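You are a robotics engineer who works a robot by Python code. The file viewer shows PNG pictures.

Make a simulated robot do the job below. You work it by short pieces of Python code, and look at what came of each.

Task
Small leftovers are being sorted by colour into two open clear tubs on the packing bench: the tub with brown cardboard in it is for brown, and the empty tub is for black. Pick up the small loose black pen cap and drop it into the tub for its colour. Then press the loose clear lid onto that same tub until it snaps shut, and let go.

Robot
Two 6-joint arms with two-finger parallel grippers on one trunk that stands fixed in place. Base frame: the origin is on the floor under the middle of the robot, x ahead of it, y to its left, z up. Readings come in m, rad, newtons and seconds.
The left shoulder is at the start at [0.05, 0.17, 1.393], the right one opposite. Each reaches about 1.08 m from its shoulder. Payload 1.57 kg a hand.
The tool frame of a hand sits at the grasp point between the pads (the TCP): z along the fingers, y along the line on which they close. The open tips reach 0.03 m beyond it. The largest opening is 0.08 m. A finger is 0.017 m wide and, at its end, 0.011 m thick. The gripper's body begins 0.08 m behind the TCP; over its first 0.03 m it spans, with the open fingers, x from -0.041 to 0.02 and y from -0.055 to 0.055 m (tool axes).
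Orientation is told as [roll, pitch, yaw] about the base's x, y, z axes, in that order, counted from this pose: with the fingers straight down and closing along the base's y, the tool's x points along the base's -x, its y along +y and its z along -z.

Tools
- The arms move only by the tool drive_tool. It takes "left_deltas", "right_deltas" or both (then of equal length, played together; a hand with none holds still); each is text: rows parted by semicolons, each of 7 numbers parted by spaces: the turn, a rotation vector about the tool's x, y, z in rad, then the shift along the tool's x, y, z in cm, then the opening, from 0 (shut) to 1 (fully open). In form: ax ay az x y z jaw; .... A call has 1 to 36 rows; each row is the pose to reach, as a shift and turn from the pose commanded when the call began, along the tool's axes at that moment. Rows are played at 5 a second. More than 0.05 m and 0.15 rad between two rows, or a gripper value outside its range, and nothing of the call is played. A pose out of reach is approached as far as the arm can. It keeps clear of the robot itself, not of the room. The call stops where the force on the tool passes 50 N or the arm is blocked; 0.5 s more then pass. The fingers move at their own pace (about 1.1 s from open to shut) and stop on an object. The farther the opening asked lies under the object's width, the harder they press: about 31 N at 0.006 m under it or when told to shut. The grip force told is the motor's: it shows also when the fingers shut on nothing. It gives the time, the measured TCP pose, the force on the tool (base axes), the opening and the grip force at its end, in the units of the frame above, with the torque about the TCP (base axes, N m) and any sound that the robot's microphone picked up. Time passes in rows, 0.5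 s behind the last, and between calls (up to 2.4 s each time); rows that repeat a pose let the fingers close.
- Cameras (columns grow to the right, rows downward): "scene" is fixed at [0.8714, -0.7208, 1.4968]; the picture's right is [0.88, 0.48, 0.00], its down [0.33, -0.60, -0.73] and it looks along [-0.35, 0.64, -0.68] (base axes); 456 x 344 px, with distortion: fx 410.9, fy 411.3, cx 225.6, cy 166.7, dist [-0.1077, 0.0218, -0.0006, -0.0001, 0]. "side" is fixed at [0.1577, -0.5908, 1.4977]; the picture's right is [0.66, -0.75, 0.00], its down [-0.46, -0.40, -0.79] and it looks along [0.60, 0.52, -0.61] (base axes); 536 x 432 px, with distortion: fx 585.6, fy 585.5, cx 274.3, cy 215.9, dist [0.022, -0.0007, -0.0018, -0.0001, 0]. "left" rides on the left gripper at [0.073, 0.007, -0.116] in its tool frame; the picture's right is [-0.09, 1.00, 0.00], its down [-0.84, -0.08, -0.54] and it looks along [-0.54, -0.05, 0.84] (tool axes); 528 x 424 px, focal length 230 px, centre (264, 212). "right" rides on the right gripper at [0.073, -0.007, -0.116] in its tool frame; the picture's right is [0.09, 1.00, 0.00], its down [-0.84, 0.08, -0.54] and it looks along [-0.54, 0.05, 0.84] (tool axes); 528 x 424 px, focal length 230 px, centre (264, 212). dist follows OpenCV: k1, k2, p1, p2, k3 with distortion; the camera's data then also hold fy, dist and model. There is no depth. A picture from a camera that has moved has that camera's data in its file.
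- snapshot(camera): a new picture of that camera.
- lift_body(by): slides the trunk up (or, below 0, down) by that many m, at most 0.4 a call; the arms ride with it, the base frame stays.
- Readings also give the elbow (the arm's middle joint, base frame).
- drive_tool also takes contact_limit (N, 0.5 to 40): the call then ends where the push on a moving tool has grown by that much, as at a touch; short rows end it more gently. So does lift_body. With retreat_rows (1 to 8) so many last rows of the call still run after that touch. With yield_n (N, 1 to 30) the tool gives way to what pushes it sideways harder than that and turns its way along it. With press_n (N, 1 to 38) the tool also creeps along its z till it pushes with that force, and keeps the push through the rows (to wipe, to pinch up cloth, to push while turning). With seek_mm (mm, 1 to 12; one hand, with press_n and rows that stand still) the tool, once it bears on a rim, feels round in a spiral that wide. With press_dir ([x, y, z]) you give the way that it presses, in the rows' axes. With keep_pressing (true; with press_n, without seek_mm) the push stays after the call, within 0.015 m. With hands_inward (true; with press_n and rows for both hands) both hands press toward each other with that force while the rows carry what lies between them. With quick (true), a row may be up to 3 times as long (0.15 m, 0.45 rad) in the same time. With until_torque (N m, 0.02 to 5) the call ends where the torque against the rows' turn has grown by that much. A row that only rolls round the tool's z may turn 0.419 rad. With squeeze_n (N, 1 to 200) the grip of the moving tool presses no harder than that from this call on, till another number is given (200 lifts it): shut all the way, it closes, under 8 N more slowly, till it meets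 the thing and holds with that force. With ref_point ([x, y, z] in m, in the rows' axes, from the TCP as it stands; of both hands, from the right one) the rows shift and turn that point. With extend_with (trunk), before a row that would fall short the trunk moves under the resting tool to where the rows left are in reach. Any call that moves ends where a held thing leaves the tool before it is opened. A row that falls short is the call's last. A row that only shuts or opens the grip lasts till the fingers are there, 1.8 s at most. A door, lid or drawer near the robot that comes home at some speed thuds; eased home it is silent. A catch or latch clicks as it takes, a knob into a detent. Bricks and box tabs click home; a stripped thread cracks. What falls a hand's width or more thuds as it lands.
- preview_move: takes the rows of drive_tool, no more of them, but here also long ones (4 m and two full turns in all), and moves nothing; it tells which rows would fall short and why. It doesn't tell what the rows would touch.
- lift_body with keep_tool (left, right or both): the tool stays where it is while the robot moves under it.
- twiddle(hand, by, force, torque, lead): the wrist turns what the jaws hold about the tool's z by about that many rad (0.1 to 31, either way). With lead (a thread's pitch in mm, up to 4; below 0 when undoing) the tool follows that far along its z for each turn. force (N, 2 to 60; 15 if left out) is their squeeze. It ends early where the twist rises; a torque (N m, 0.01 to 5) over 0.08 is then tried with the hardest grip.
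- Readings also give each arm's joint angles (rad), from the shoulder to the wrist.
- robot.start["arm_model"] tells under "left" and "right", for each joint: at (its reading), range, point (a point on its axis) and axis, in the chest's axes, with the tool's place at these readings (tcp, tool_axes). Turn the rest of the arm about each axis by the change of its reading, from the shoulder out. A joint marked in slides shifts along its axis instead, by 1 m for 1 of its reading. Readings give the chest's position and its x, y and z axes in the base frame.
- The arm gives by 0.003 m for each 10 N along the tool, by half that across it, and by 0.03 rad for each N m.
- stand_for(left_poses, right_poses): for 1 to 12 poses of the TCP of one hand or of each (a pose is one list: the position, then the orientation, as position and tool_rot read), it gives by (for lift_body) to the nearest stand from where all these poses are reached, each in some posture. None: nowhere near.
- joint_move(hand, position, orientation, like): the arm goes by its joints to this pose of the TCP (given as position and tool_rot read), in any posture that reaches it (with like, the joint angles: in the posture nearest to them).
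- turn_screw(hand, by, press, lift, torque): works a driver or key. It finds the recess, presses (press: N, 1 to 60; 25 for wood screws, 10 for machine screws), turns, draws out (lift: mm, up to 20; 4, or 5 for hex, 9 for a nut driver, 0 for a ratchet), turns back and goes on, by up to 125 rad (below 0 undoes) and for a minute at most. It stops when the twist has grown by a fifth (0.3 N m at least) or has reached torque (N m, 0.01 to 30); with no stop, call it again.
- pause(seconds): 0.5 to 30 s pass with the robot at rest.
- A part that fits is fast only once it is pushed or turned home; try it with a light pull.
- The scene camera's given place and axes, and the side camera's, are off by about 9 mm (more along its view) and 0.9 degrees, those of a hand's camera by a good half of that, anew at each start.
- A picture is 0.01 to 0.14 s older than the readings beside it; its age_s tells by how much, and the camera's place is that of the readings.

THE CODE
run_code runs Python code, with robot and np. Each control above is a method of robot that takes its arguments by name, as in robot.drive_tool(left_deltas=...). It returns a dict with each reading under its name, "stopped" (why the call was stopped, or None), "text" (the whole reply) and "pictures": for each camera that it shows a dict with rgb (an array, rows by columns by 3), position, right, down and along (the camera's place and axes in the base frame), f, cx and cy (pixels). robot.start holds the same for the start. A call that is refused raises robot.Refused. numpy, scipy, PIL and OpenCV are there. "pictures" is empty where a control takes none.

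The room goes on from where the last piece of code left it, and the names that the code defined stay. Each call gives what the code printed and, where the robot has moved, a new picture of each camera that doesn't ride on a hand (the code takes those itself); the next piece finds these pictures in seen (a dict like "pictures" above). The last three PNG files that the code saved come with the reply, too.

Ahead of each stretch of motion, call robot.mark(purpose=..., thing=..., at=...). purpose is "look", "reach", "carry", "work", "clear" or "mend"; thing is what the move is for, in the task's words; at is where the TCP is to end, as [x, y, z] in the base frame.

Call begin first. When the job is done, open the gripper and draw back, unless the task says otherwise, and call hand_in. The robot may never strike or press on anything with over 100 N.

Request:
begin()

```text
The code runs in /workdir/runs/start0.
time_s: 0.0
left_position: [0.7932, 0.17, 1.1729]
left_tool_rot: [0.0, 0.001, 0.0]
left_wrist_force: [-0.1, -1.0, -1.0]
left_ft_torque: [0.03, 0.03, -0.03]
left_grip_width: 0.0799
left_grasp_force: 0.1
left_joint angles: [0.0, 0.0, 0.162, 0.18, 0.0, -1.571, 0.0]
left_elbow: [0.6941, 0.1689, 1.3929]
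right_position: [0.5593, -0.3959, 1.1717]
right_tool_rot: [0.0, -0.002, 0.0]
right_wrist_force: [0.5, 0.8, 0.7]
right_ft_torque: [-0.02, 0.01, 0.01]
right_grip_width: 0.08
right_grasp_force: 0.1
right_joint angles: [0.417, 0.0, 0.079, 0.079, 0.0, -1.571, -0.417]
right_elbow: [0.4657, -0.3519, 1.3917]
trunk travel left (down, up): [-0.898, 0.072]
chest position: [0.0012, -0.0011, 1.3924]
chest axes: [[1.0, 0.0, -0.0006], [0.0, 1.0, 0.0003], [0.0006, -0.0003, 1.0]]
at 0 s; pictures: scene, side
```

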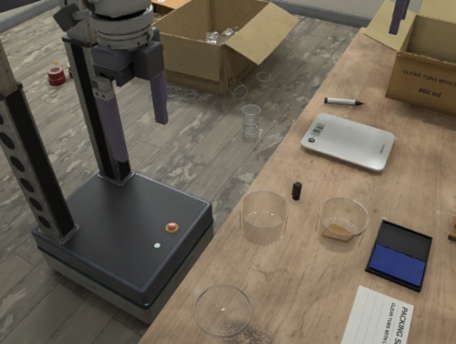

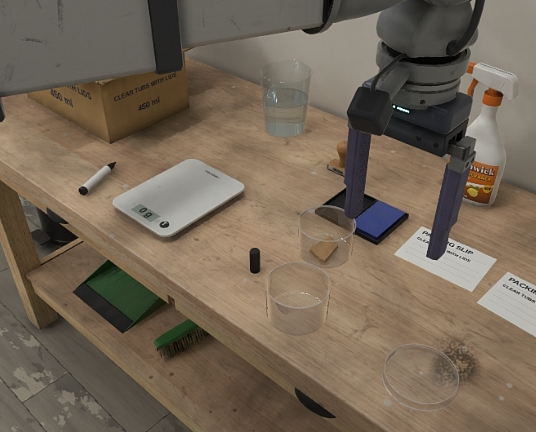

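```python
import cv2, json
from PIL import Image
print(robot.start.keys())
print(robot.start['arm_model'])
P={}
for c in ['scene','side','left','right']:
    r=robot.snapshot(camera=c)
    P[c]=r['pictures'][c]
    print(c,{k:v for k,v in P[c].items() if k!='rgb'})
def save(img,name,s=2,box=None):
    im=Image.fromarray(np.asarray(img).astype(np.uint8))
    if box: im=im.crop(box)
    im=im.resize((int(im.width*s),int(im.height*s)),Image.BICUBIC)
    im.save(name)
save(P['scene']['rgb'],'a.png',4,(170,150,420,344))
save(P['side']['rgb'],'b.png',4,(230,190,490,430))
save(P['right']['rgb'],'c.png',2)
```

```text
dict_keys(['stopped', 'text', 'time_s', 'left_position', 'left_tool_rot', 'left_wrist_force', 'left_ft_torque', 'left_grip_width', 'left_grasp_force', 'left_joint angles', 'left_elbow', 'right_position', 'right_tool_rot', 'right_wrist_force', 'right_ft_torque', 'right_grip_width', 'right_grasp_force', 'right_joint angles', 'right_elbow', 'trunk travel left (down, up)', 'chest position', 'chest axes', 'pictures', 'arm_model'])
{'left': {'at': [0.0, 0.0, 0.16214, 0.18029, 0.0, -1.5708, 0.0], 'range': [[-1.8675, 1.8675], [0.0, 0.0], [0.0, 0.24435], [0.0, 0.24435], [-2.86234, 2.86234], [-2.00713, 2.00713], [-3.00197, 3.00197]], 'point': [[0.0492, 0.1704, -0.1093], [0.0491, 0.1704, 0.0007], [0.4913, 0.1704, 0.0009], [0.6917, 0.1704, 0.0011], [0.6917, 0.1704, 0.0011], [0.7917, 0.1704, 0.0011], [0.7917, 0.1704, -0.0639]], 'axis': [[-0.0006, 0.0003, 1.0], [0.0, 0.0, 0.0], [1.0, 0.0, 0.0006], [1.0, 0.0, 0.0006], [-1.0, 0.0, -0.0006], [0.0, -1.0, 0.0003], [-0.0005, 0.0003, 1.0]], 'slides': [False, False, True, True, False, False, False], 'tcp': [0.7918, 0.1704, -0.2189], 'tool_axes': [[-1.0, 0.0, -0.0005], [0.0, 1.0, -0.0003], [0.0005, -0.0003, -1.0]]}, 'right': {'at': [0.41748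, 0.0, 0.07819, 0.07819, 0.0, -1.5708, -0.41766], 'range': [[-1.8675, 1.8675], [0.0, 0.0], [0.0, 0.24435], [0.0, 0.24435], [-2.86234, 2.86234], [-2.00713, 2.00713], [-3.00197, 3.00197]], 'point': [[0.0492, -0.1696, -0.1092], [0.0491, -0.1696, 0.0008], [0.3765, -0.3148, 0.001], [0.4662, -0.3546, 0.0011], [0.4662, -0.3546, 0.0011], [0.5576, -0.3952, 0.0012], [0.5577, -0.3952, -0.0638]], 'axis': [[0.0006, -0.0003, -1.0], [0.0, 0.0, 0.0], [0.9141, -0.4055, 0.0007], [0.9141, -0.4055, 0.0007], [0.9141, -0.4055, 0.0007], [-0.4055, -0.9141, 0.0001], [0.0006, -0.0004, -1.0]], 'slides': [False, False, True, True, False, False, False], 'tcp': [0.5578, -0.3952, -0.2188], 'tool_axes': [[-1.0, 0.0, -0.0006], [0.0, 1.0, -0.0004], [0.0006, -0.0004, -1.0]]}}
scene {'position': array([ 0.8714, -0.7208,  1.4968]), 'right': array([0.8774, 0.4797, 0.    ]), 'down': array([ 0.3262, -0.5968, -0.7331]), 'along': array([-0.3517,  0.6433, -0.6801]), 'f': 410.9, 'cx': 225.6, 'cy': 166.7, 'fy': 411.3, 'dist': array([-1.077e-01,  2.180e-02, -6.000e-04, -1.000e-04,  0.000e+00]), 'model': 'radial', 'age_s': 0.117}
side {'position': array([ 0.1577, -0.5908,  1.4977]), 'right': array([ 0.6564, -0.7544,  0.    ]), 'down': array([-0.4614, -0.4014, -0.7912]), 'along': array([ 0.5969,  0.5193, -0.6116]), 'f': 585.6, 'cx': 274.3, 'cy': 215.9, 'fy': 585.5, 'dist': array([ 0.022 , -0.0007, -0.0018, -0.0001,  0.    ]), 'model': 'radial', 'age_s': 0.089}
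left {'position': array([0.7181, 0.1764, 1.287 ]), 'right': array([9.260e-02, 9.957e-01, 7.000e-04]), 'down': array([ 0.8375, -0.0783,  0.5409]), 'along': array([ 0.5386, -0.0495, -0.8411]), 'f': 229.7, 'cx': 264.0, 'cy': 212.0, 'age_s': 0.105}
right {'position': array([ 0.487 , -0.4036,  1.286 ]), 'right': array([-0.0924,  0.9957,  0.    ]), 'down': array([0.8374, 0.0777, 0.541 ]), 'along': array([ 0.5387,  0.05  , -0.841 ]), 'f': 229.7, 'cx': 264.0, 'cy': 212.0, 'age_s': 0.091}
at 0 s; pictures: a.png, b.png, c.png
```

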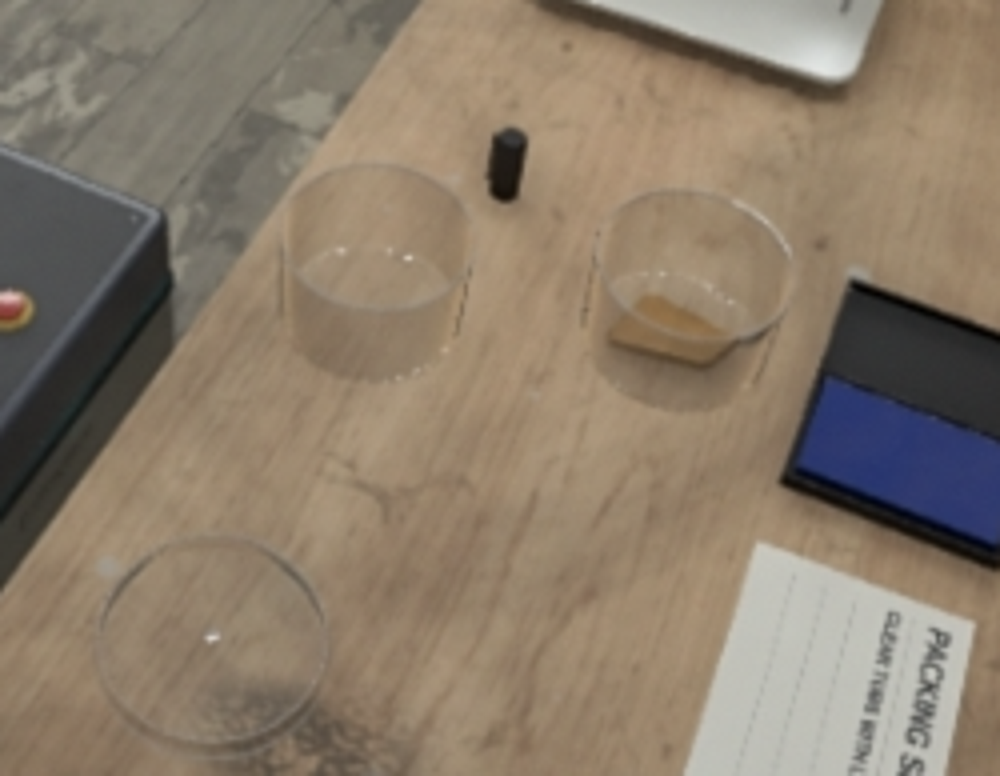

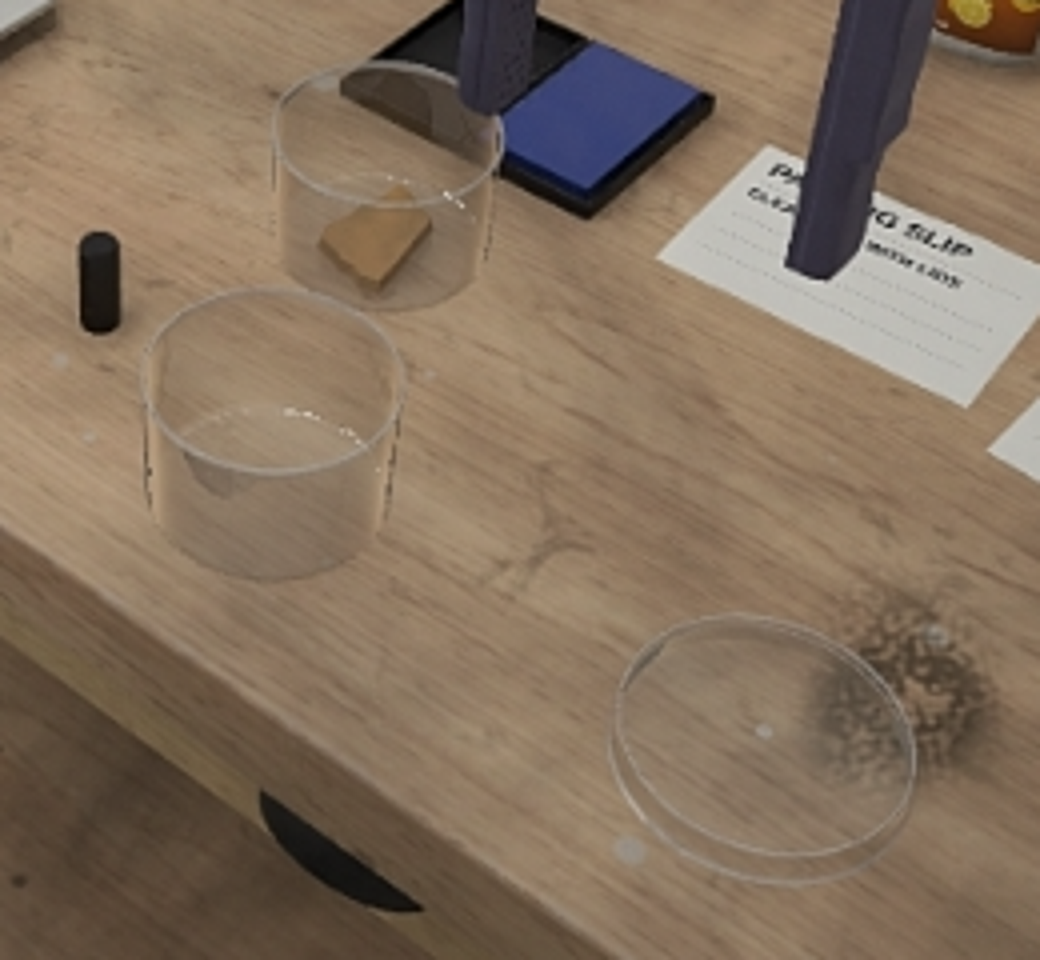

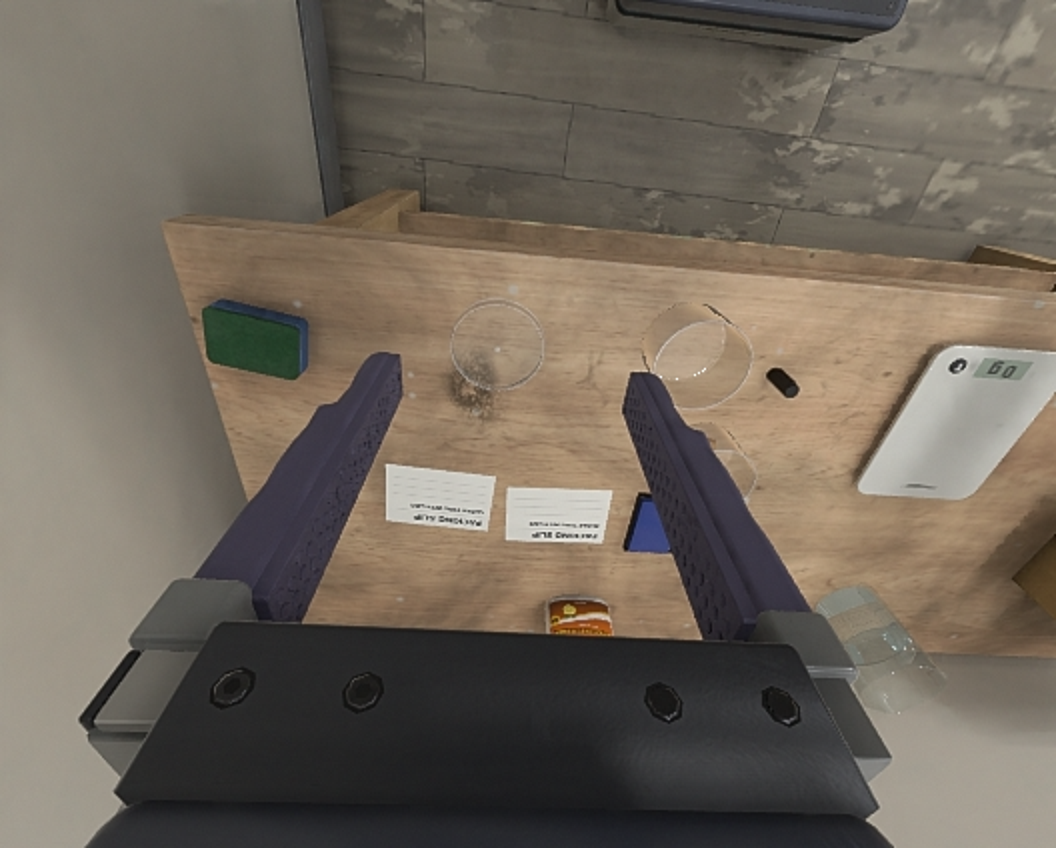

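```python
save(P['left']['rgb'],'a.png',2)
save(P['right']['rgb'],'b.png',5,(210,130,420,230))
def ray(cam,u,v):
    if 'dist' in cam:
        K=np.array([[cam['f'],0,cam['cx']],[0,cam['fy'],cam['cy']],[0,0,1]])
        x,y=cv2.undistortPoints(np.array([[[u,v]]],float),K,np.array(cam['dist']))[0,0]
    else:
        x,y=(u-cam['cx'])/cam['f'],(v-cam['cy'])/cam['f']
    d=x*np.array(cam['right'])+y*np.array(cam['down'])+np.array(cam['along'])
    return np.array(cam['position']),d/np.linalg.norm(d)
def proj(cam,X):
    X=np.atleast_2d(X)-cam['position']
    z=X@cam['along'];x=X@cam['right']/z;y=X@cam['down']/z
    if 'dist' in cam:
        k1,k2,p1,p2,k3=cam['dist'];r2=x*x+y*y
        s=1+k1*r2+k2*r2*r2+k3*r2**3
        x,y=x*s+2*p1*x*y+p2*(r2+2*x*x),y*s+p1*(r2+2*y*y)+2*p2*x*y
    return np.stack([cam['f']*x+cam['cx'],cam.get('fy',cam['f'])*y+cam['cy']],1)
def tri(obs):
    A=np.zeros((3,3));b=np.zeros(3)
    for cam,u,v in obs:
        o,d=ray(cam,u,v);M=np.eye(3)-np.outer(d,d);A+=M;b+=M@o
    X=np.linalg.solve(A,b)
    return X,[np.round(proj(c,X)[0]-[u,v],1) for c,u,v in obs]
sc=lambda u,v:(P['scene'],170+u/4-.5,150+v/4-.5)
sd=lambda u,v:(P['side'],230+u/4-.5,190+v/4-.5)
rt=lambda u,v:(P['right'],u/2-.5,v/2-.5)
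print('lid ctr',tri([sc(212,637),sd(764,731),rt(498,349)]))
print('cap top',tri([sc(511,138),sd(99,243),rt(790,390)]))
print('cap bot',tri([sc(504,192),sd(100,323),rt(775,376)]))
print('tub rim',tri([sc(378,237),sd(274,380),rt(697,355)]))
print('spot',tri([sc(107,567),sd(629,851),rt(514,290)]))
print('paper',tri([sc(757,543),sd(657,258),rt(612,490)]))
print('paper',tri([sc(974,622),sd(767,145),rt(603,544)]))
```

```text
lid ctr (array([ 0.69122341, -0.41027889,  0.81516093]), [array([-2. ,  0.6]), array([5.2, 0.1]), array([ 3.9, -0.3])])
cap top (array([ 0.7013976 , -0.08201289,  0.84306607]), [array([-1.3,  1.8]), array([4.1, 2.8]), array([6.4, 1.5])])
cap bot (array([ 0.70305508, -0.07967187,  0.79802753]), [array([-0.8,  1.5]), array([3.9, 1.3]), array([5., 0.])])
tub rim (array([ 0.66867067, -0.20188792,  0.86134403]), [array([-3.6,  2.1]), array([3.7, 4.3]), array([6.9, 4.4])])
spot (array([ 0.62738917, -0.39720468,  0.80229751]), [array([-1.9,  0.9]), array([ 5.6, -0.4]), array([ 4.4, -0.8])])
paper (array([ 0.89567088, -0.2403412 ,  0.80133765]), [array([-2.2,  1.7]), array([3.5, 0.9]), array([3.6, 1. ])])
paper (array([ 0.99984904, -0.23534897,  0.80238871]), [array([-2.1,  1.9]), array([3.1, 0. ]), array([2.9, 0.6])])
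at 0 s; pictures: a.png, b.png
```

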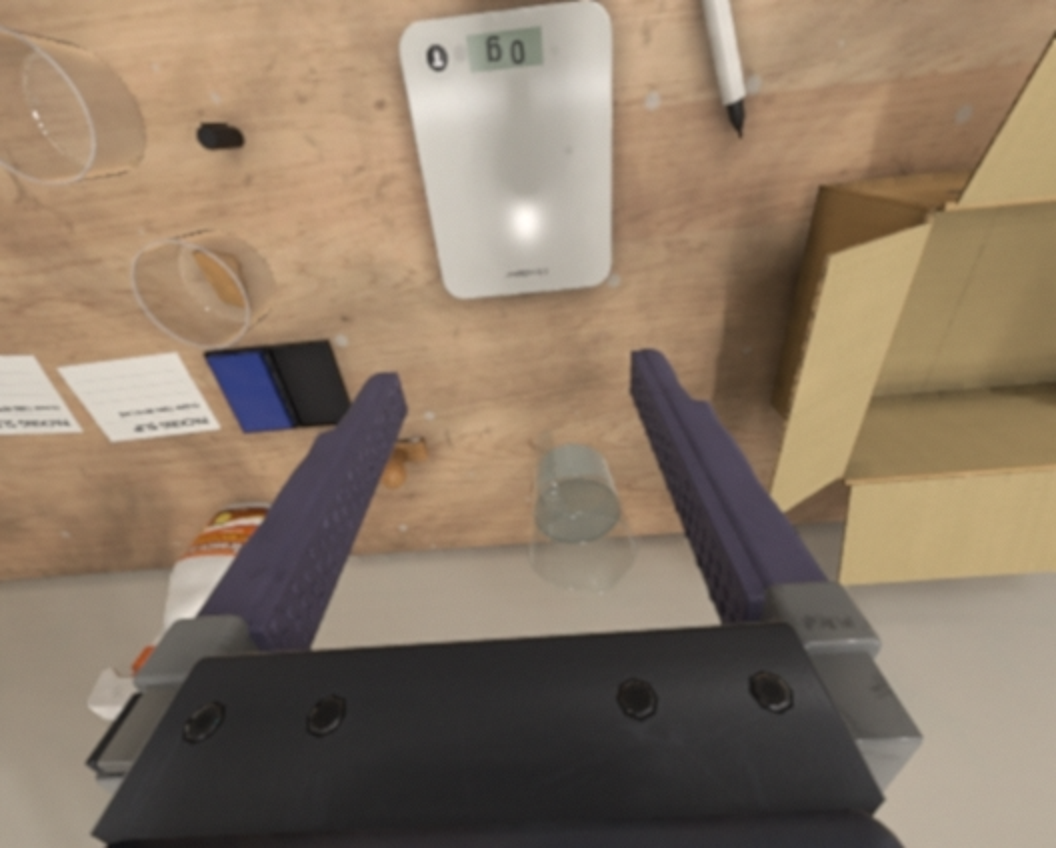

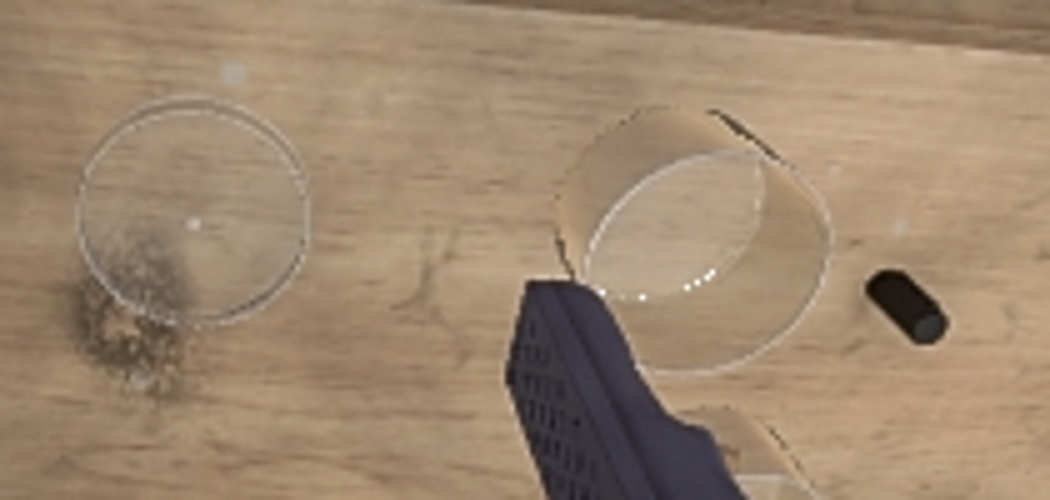

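```python
def rect(cam,z=0.80,x0=0.52,x1=1.08,y0=-0.62,y1=0.38,res=0.001):
    xs=np.arange(x0,x1,res);ys=np.arange(y0,y1,res)
    Y,X=np.meshgrid(ys,xs)
    uv=proj(cam,np.stack([X.ravel(),Y.ravel(),np.full(X.size,z)],1)).astype(np.float32)
    return cv2.remap(np.asarray(cam['rgb']).astype(np.uint8),uv[:,0].reshape(X.shape),uv[:,1].reshape(X.shape),cv2.INTER_CUBIC)
R={c:rect(P[c]) for c in P}
save(np.vstack([R['scene'],R['side']]),'a.png',1)
save(np.vstack([R['left'],R['right']]),'b.png',1)
ims=[robot.snapshot(camera='side')['pictures']['side']['rgb'].astype(float) for i in range(6)]
print(np.std(ims,0).mean())
save(np.mean(ims,0),'c.png',10,(372,332,472,422))
```

```text
0.6635753208995242
at 0 s; pictures: a.png, b.png, c.png
```

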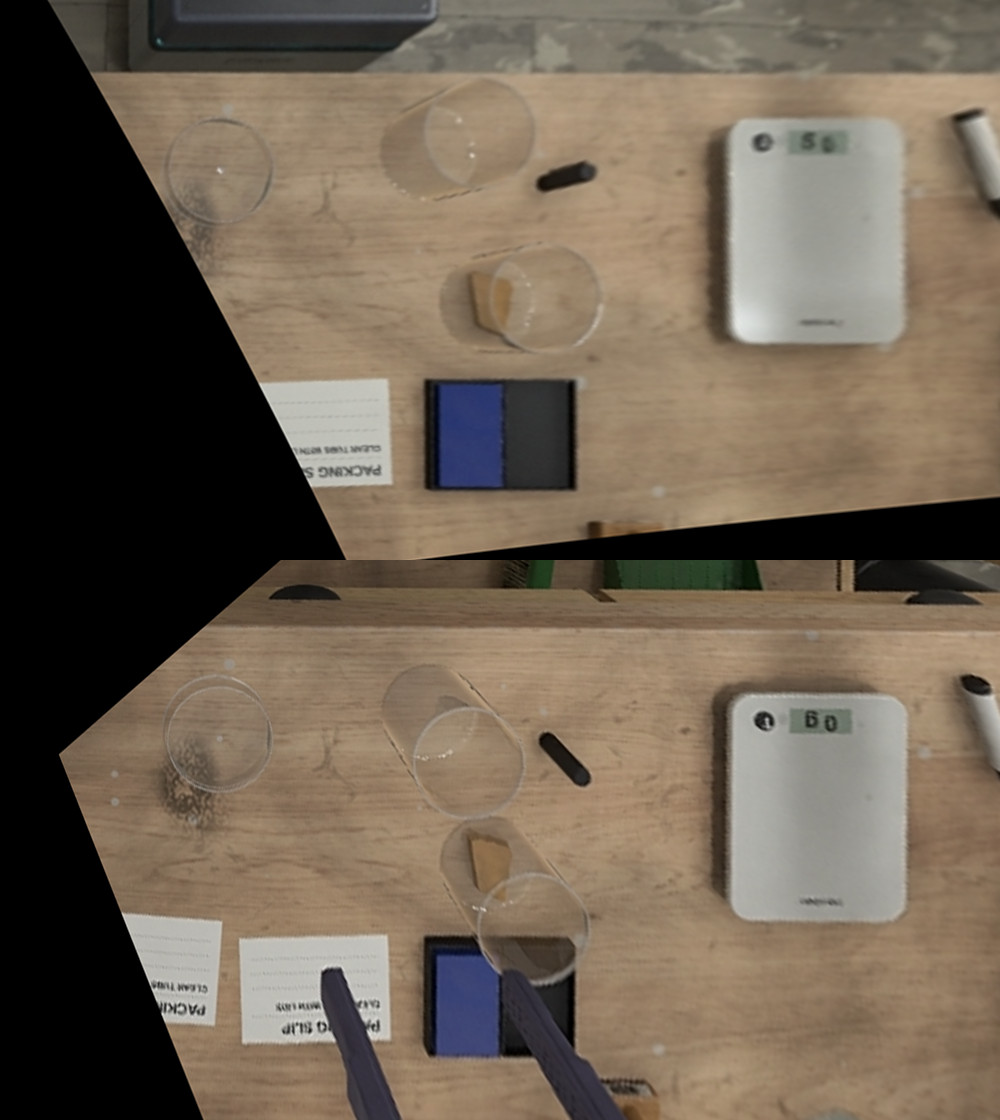

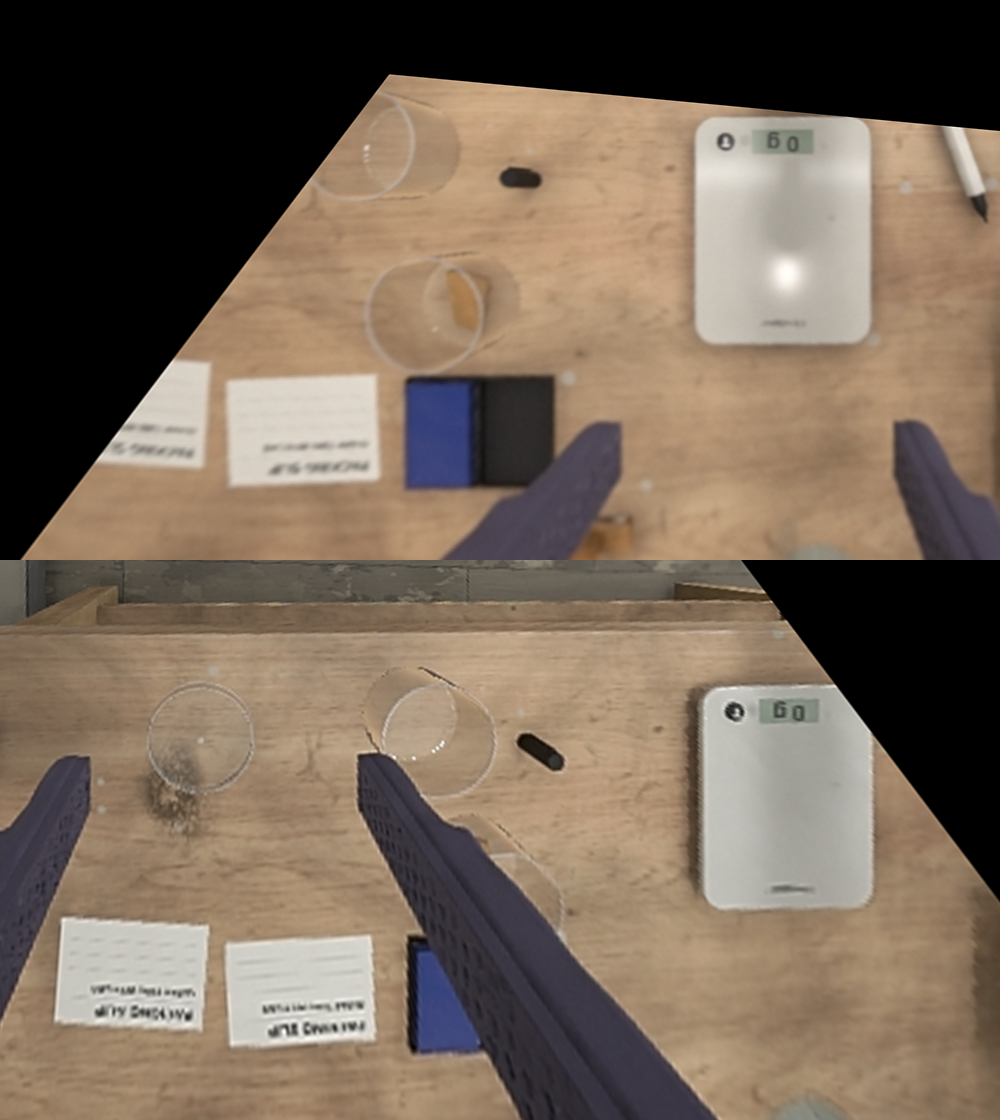

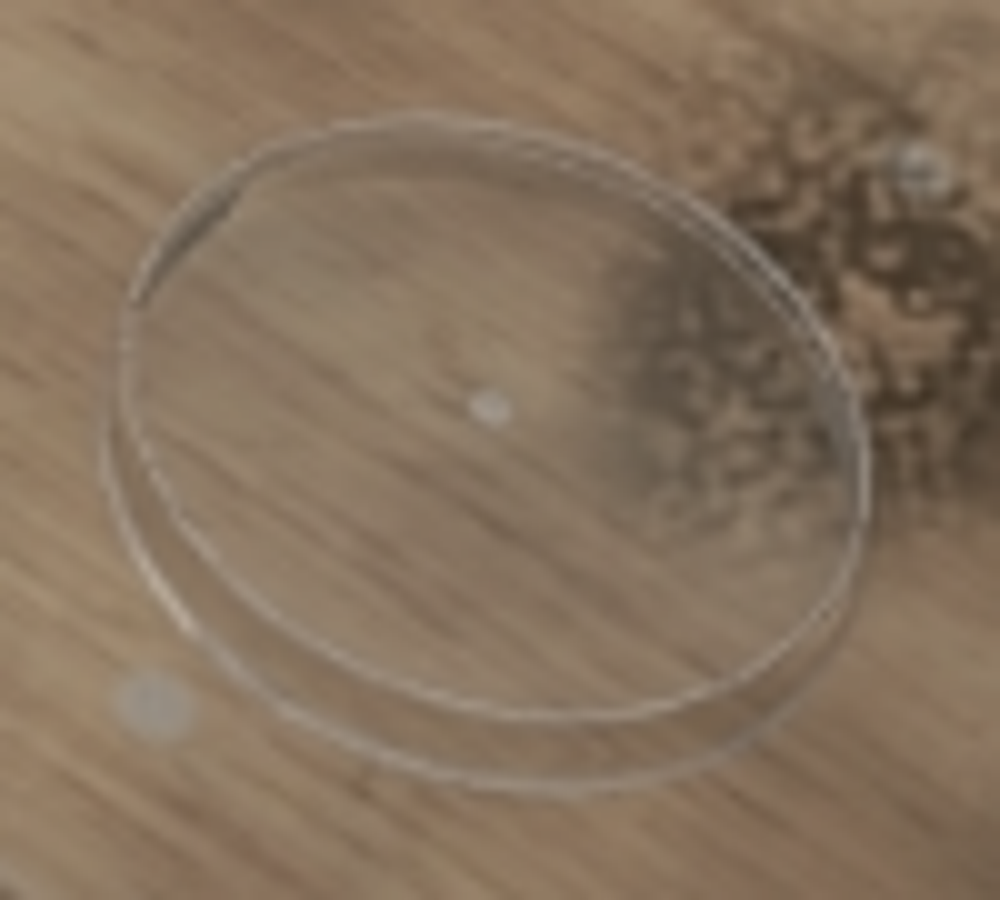

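```python
from scipy.spatial.transform import Rotation as Rot
from scipy.optimize import least_squares
CAMS=['scene','side','left','right']
def corr(cam,p):
    # p: rot(3), trans(3) in camera axes
    A=np.stack([cam['right'],cam['down'],cam['along']],1)
    U,_,Vt=np.linalg.svd(A);A=U@Vt
    B=A@Rot.from_rotvec(p[:3]).as_matrix()
    c=dict(cam);c['position']=np.array(cam['position'])+A@p[3:6]
    c['right'],c['down'],c['along']=B.T
    return c
par=np.zeros(25);par[24]=0.80
def cc(im,p=None):
    p=par if p is None else p
    k=CAMS.index(im['name']);return corr(im,p[6*k:6*k+6])
def rays(cam,uv):
    uv=np.atleast_2d(uv).astype(float)
    if 'dist' in cam:
        K=np.array([[cam['f'],0,cam['cx']],[0,cam['fy'],cam['cy']],[0,0,1]])
        xy=cv2.undistortPoints(uv[:,None,:],K,np.array(cam['dist']))[:,0]
    else: xy=(uv-[cam['cx'],cam['cy']])/cam['f']
    return xy[:,:1]*cam['right']+xy[:,1:]*cam['down']+cam['along']
def onplane(cam,uv,z):
    d=rays(cam,uv);t=(z-cam['position'][2])/d[:,2]
    return cam['position']+d*t[:,None]
def snap(c,n=3):
    L=[robot.snapshot(camera=c)['pictures'][c] for i in range(n)]
    im=dict(L[-1]);im['rgb']=np.mean([l['rgb'] for l in L],0).round().astype(np.uint8);im['name']=c
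    return im
IM=[snap(c) for c in CAMS]
X0,Y0=0.52,-0.62
def hp(img):
    g=cv2.cvtColor(img,cv2.COLOR_RGB2GRAY).astype(np.float32)
    return cv2.GaussianBlur(g,(0,0),1.5)-cv2.GaussianBlur(g,(0,0),7)
def woodmask(img):
    f=img.astype(float);r,g,b=f[...,0],f[...,1],f[...,2]
    return (r>70)&(r>b*0.98)
OBJ=[(0.67,-0.2,0.062,0.075),(0.825,-0.14,0.06,0.075),(0.70,-0.08,0.018,0.05),(0.69,-0.41,0.06,0.015)]
def objmask(cam,shape,z):
    m=np.ones(shape,np.uint8)
    def put(pts):
        o=cam['position'];q=o+(pts-o)*((z-o[2])/(pts[:,2]-o[2]))[:,None]
        h=cv2.convexHull(np.stack([(q[:,1]-Y0)*1000,(q[:,0]-X0)*1000],1).astype(np.int32));cv2.fillConvexPoly(m,h,0)
    a=np.linspace(0,6.28,24)
    for x,y,r,h in OBJ:
        put(np.vstack([np.stack([x+r*np.cos(a),y+r*np.sin(a),np.full(24,z+hh)],1) for hh in(0,h)]))
    for (xa,xb,ya,yb,h) in [(0.63,0.87,0.07,0.28,0.03),(0.89,1.02,-0.215,-0.04,0.02),(0.62,0.76,0.31,0.4,0.02),(1.03,1.1,-0.06,0.03,0.07)]:
        put(np.array([[x,y,z+hh] for x in(xa,xb) for y in(ya,yb) for hh in(0,h)]))
    m[:int((0.60-X0)*1000)]=0
    return m>0
def matches(i,j,srch=25,hw=22,step=18,thr=0.6):
    z=par[24];ci,cj=cc(IM[i]),cc(IM[j])
    Ri,Rj=rect(ci,z),rect(cj,z);Hi,Hj=hp(Ri),hp(Rj)
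    er=lambda m:cv2.erode(m.astype(np.uint8),np.ones((13,13),np.uint8))>0
    Mi=er(woodmask(Ri))&objmask(ci,Hi.shape,z);Mj=er(woodmask(Rj))&objmask(cj,Hi.shape,z)
    out=[];m=hw+srch
    for r in range(m,Hi.shape[0]-m,step):
        for c in range(m,Hi.shape[1]-m,step):
            if not Mi[r-hw:r+hw+1,c-hw:c+hw+1].all() or not Mj[r-hw:r+hw+1,c-hw:c+hw+1].all(): continue
            S=cv2.matchTemplate(Hj[r-m:r+m+1,c-m:c+m+1],Hi[r-hw:r+hw+1,c-hw:c+hw+1],cv2.TM_CCOEFF_NORMED)
            a,b=np.unravel_index(S.argmax(),S.shape)
            if S[a,b]<thr or min(a,b)==0 or max(a,b)==2*srch: continue
            da=.5*(S[a-1,b]-S[a+1,b])/(S[a-1,b]-2*S[a,b]+S[a+1,b]);db=.5*(S[a,b-1]-S[a,b+1])/(S[a,b-1]-2*S[a,b]+S[a,b+1])
            Xi=[X0+r/1000,Y0+c/1000,z];Xj=[X0+(r+a+da-srch)/1000,Y0+(c+b+db-srch)/1000,z]
            out.append(np.r_[proj(ci,Xi)[0],proj(cj,Xj)[0]])
    return np.array(out).reshape(-1,4)
MT={}
for i in range(4):
    for j in range(i+1,4):
        MT[i,j]=matches(i,j);print(i,j,len(MT[i,j]))
sig=np.r_[[.011]*3,.006,.006,.01,[.011]*3,.006,.006,.01,[.006]*3,.003,.003,.005,[.006]*3,.003,.003,.005]
EXTRA=[]
def resid(p):
    C=[cc(im,p) for im in IM];out=[]
    for (i,j),m in MT.items():
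        if len(m)==0: continue
        d=(onplane(C[i],m[:,:2],p[24])-onplane(C[j],m[:,2:],p[24]))[:,:2].ravel()/0.0012
        out.append(np.sign(d)*np.sqrt(np.log1p(d*d)))
    for f in EXTRA: out.append(f(p))
    out.append(p[:24]/sig)
    return np.concatenate(out)
def solve():
    global par
    s=least_squares(resid,par,x_scale=0.01);par=s.x
    sd_=np.sqrt(np.diag(np.linalg.inv(s.jac.T@s.jac)))
    print(np.round(par[:24].reshape(4,6)*1000,1),par[24],sd_[24])
    C=[cc(im) for im in IM]
    print({k:(len(m),round(1000*float(np.median(np.linalg.norm(onplane(C[k[0]],m[:,:2],par[24])-onplane(C[k[1]],m[:,2:],par[24]),axis=1))),2)) for k,m in MT.items() if len(m)})
solve()
for k in MT: MT[k]=matches(*k,srch=6)
solve()
save(IM[1]['rgb'],'a.png',8,(335,170,475,270))
save(IM[0]['rgb'],'b.png',8,(90,80,190,180))
save(np.vstack([IM[2]['rgb'][160:230,160:370],IM[3]['rgb'][160:230,160:370]]),'c.png',6)
```

```text
0 1 205
0 2 136
0 3 124
1 2 167
1 3 155
2 3 190
[[ 5.6 -3.8  1.5 -2.   6.4  3.1]
 [-1.  -2.2 -7.6  8.   2.1  5.8]
 [ 2.1  5.3  3.4 -1.7  1.5 -1.7]
 [-0.3  9.1  8.5  4.5 -1.  -4.4]] 0.8036710874374691 0.00372231900022137
{(0, 1): (205, 0.2), (0, 2): (136, 0.19), (0, 3): (124, 0.24), (1, 2): (167, 0.25), (1, 3): (155, 0.25), (2, 3): (190, 0.37)}
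[[ 6.2 -4.4  1.8 -1.5  7.   2.6]
 [-1.9 -2.3 -7.2  8.4  1.2  4.9]
 [ 0.2  4.6  3.1 -1.5  0.5 -1.5]
 [ 0.7  9.   8.5  4.2 -0.4 -4.7]] 0.8036020141134634 0.0037169129588134676
{(0, 1): (189, 0.18), (0, 2): (126, 0.19), (0, 3): (174, 0.26), (1, 2): (191, 0.19), (1, 3): (292, 0.22), (2, 3): (196, 0.32)}
at 0 s; pictures: a.png, b.png, c.png
```

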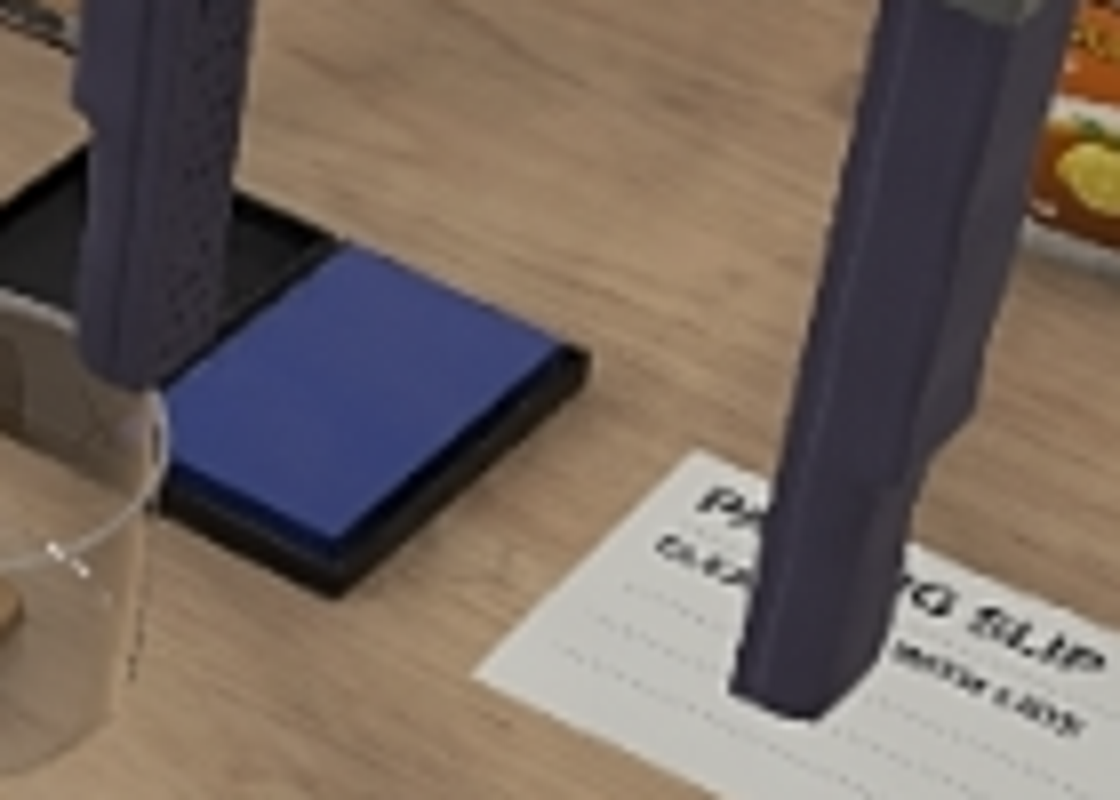

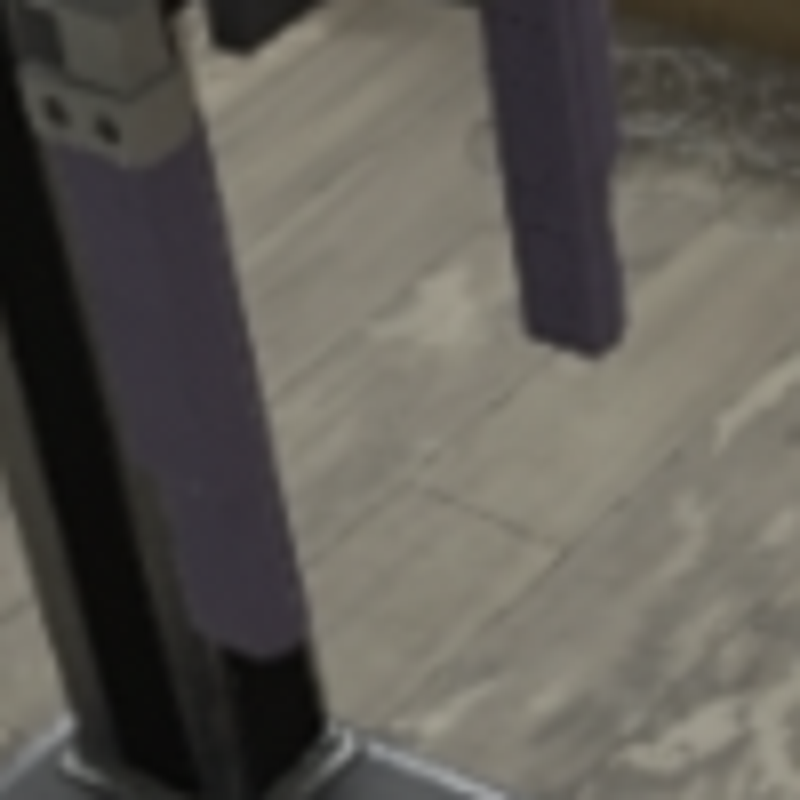

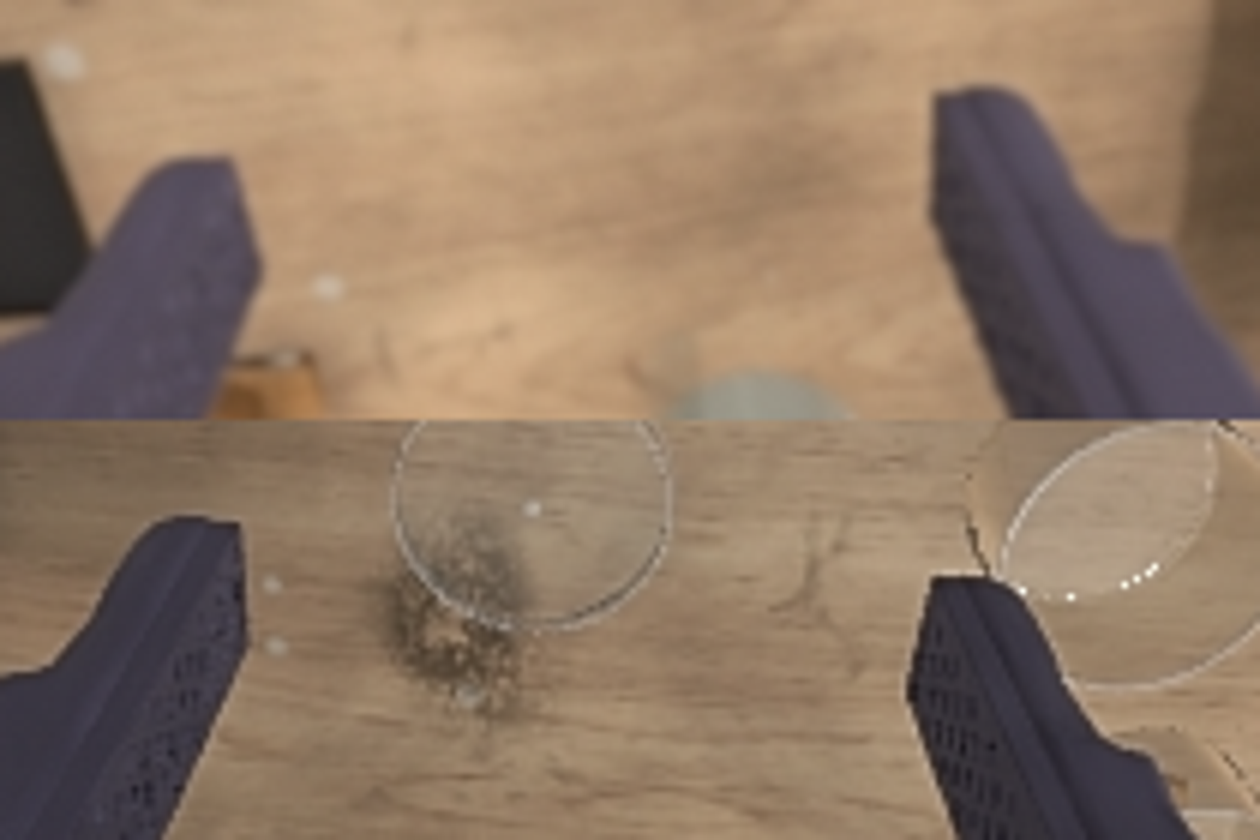

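```python
R0=np.diag([-1.,1,-1])
def Rm(rpy): return Rot.from_euler('xyz',rpy).as_matrix()@R0
def tool2base(st,h,v): return np.array(st[h+'_position'])+np.atleast_2d(v)@Rm(st[h+'_tool_rot']).T
S0=robot.start
cn=np.array([[.0085,-.04,.03],[-.0085,-.04,.03],[.0085,.04,.03],[-.0085,.04,.03]])
KP=[(2,tool2base(S0,'left',cn),np.array([[232,157],[263,268],[935,95],[930,212]])/6+159.5),
    (3,tool2base(S0,'right',cn),np.array([[241,102],[247,220],[931,157],[907,275]])/6+159.5),
    (0,tool2base(S0,'right',cn[2:]),np.array([[526,337],[596,358]])/8+[89.5,79.5]),
    (1,tool2base(S0,'right',cn[[0,2]]),np.array([[729,690],[135,392]])/8+[334.5,169.5])]
def kpres(p): return np.concatenate([(proj(cc(IM[i],p),X)-uv).ravel()/0.8 for i,X,uv in KP])
print(np.round(kpres(par)*.8,1))
EXTRA=[kpres];solve();print(np.round(kpres(par)*.8,1))
C=[cc(im) for im in IM]
sc=lambda u,v:(C[0],170+u/4-.5,150+v/4-.5)
sd=lambda u,v:(C[1],230+u/4-.5,190+v/4-.5)
lf=lambda u,v:(C[2],u/2-.5,v/2-.5)
rt=lambda u,v:(C[3],210+u/5-.5,130+v/5-.5)
print('lid ctr',tri([sc(212,637),sd(764,731),rt(194,224)]))
print('cap top',tri([sc(511,138),sd(99,243),rt(930,327),lf(208,136)]))
print('cap bot',tri([sc(504,190),sd(100,320),rt(886,288),lf(233,138)]))
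print('spot',tri([sc(107,567),sd(629,851),rt(234,74)]))
```

```text
[ 9.5 -0.7  9.5  1.5  7.5 -0.5  7.3  1.7  0.8 -2.5  1.1 -0.6 -0.3 -2.8
 -1.  -1.9 -0.9 -0.3  0.1  0.4 -2.7  1.1 -1.2  1.8]
[[ 5.9 -4.   2.2 -1.   8.1 -0.9]
 [-1.9 -1.8 -6.8  6.2  2.7  0.9]
 [ 0.6  4.1  3.6  4.4  0.8 -0.4]
 [ 0.9  9.   9.   4.6 -1.8 -4.6]] 0.7983343986922585 0.0005979731999664882
{(0, 1): (189, 0.17), (0, 2): (126, 0.21), (0, 3): (174, 0.28), (1, 2): (191, 0.19), (1, 3): (292, 0.22), (2, 3): (196, 0.32)}
[ 0.7 -1.2  1.2  1.2 -0.7 -1.1 -0.5  1.3  0.1 -0.5  0.5  1.4 -0.9 -0.9
 -1.5 -0.1 -1.  -1.  -0.1 -0.3 -1.7 -1.   0.2  0.1]
lid ctr (array([ 0.69070605, -0.41019459,  0.81088207]), [array([ 0.3, -0.3]), array([0.2, 0.3]), array([-0.1, -0.1])])
cap top (array([ 0.69937391, -0.07978086,  0.84157939]), [array([ 0.3, -0.1]), array([-0.6,  0.7]), array([0.2, 0.1]), array([-0.4,  0.5])])
cap bot (array([ 0.69998334, -0.08083493,  0.80017327]), [array([0., 0.]), array([ 0.3, -0.5]), array([-0.2, -0.2]), array([ 0.1, -0.3])])
spot (array([ 0.62601892, -0.39705302,  0.79799344]), [array([ 0.1, -0. ]), array([-0. , -0.1]), array([-0.1, -0.1])])
at 0 s; pictures: none, as the robot has not moved
```

```python
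from scipy.ndimage import map_coordinates
from scipy.optimize import minimize
def circ(q,n=180):
    a=np.linspace(0,2*np.pi,n,endpoint=False);return np.stack([q[0]+q[3]*np.cos(a),q[1]+q[3]*np.sin(a),np.full(n,q[2])],1)
def ridge(img,s):
    g=img[...,2].astype(np.float32);return np.clip(cv2.GaussianBlur(g,(0,0),s)-cv2.GaussianBlur(g,(0,0),s*2.5),-10,10)
def fitcirc(cams,q0,ss=(1.5,0.7),free=(0,1,2,3)):
    q=np.array(q0,float);free=list(free)
    for s in ss:
        Rr=[ridge(c['rgb'],s) for c in cams]
        def f(x):
            qq=q.copy();qq[free]=x/1000
            return -sum(map_coordinates(r,proj(c,circ(qq))[:,::-1].T,order=1).mean() for c,r in zip(cams,Rr))
        x0=q[free]*1000
        o=minimize(f,x0,method='Nelder-Mead',options=dict(initial_simplex=np.vstack([x0,x0+np.eye(len(free))*s]),xatol=.02,fatol=1e-4))
        q[free]=o.x/1000
    return q,-o.fun
def overlay(c,qs,s=5,pad=15,size=500):
    uv=np.vstack([proj(c,circ(q,40)) for q in qs]);m=(uv.min(0)+uv.max(0))/2;h=int((uv.max(0)-uv.min(0)).max()/2+pad)
    u0,v0=int(m[0]-h),int(m[1]-h);s=size/(2*h)
    im=np.array(Image.fromarray(c['rgb']).crop((u0,v0,u0+2*h,v0+2*h)).resize((size,size),Image.BICUBIC))
    for u,v in uv: cv2.circle(im,(int((u-u0+.5)*s),int((v-v0+.5)*s)),1,(255,0,0),-1)
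    return im
print(tri([sc(378,237),sd(274,380),rt(708,262)]))
tub,s=fitcirc(C,[0.668,-0.2,0.861,0.049]);print(tub,s)
lidt,s=fitcirc([C[0],C[1],C[3]],[0.6907,-0.4102,0.811,0.051],ss=(.7,));print(lidt,s)
lidb,s=fitcirc([C[0],C[1],C[3]],[0.6907,-0.4102,0.799,0.052],ss=(.7,),free=(2,3));print(lidb,s)
tb=[tub[0],tub[1],par[24],tub[3]-.002]
save(np.vstack([np.hstack([overlay(C[i],[tub,tb]) for i in(0,1,3)]),np.hstack([overlay(C[i],[lidt,lidb]) for i in(0,1,3)])]),'a.png',1)
save(IM[0]['rgb'],'b.png',3);save(IM[1]['rgb'],'c.png',3,(250,0,536,280))
```

```text
(array([ 0.66993815, -0.1984841 ,  0.86068056]), [array([-0.1, -0.2]), array([-0.9,  0.5]), array([-0.6,  0.7])])
[ 0.67007624 -0.19892057  0.86479673  0.04965402] 18.765583038330078
[ 0.69004259 -0.40984347  0.81350836  0.05097075] 14.703134536743164
[ 0.6907     -0.4102      0.80346764  0.05527211] 7.803685188293457
at 0 s; pictures: a.png, b.png, c.png
```

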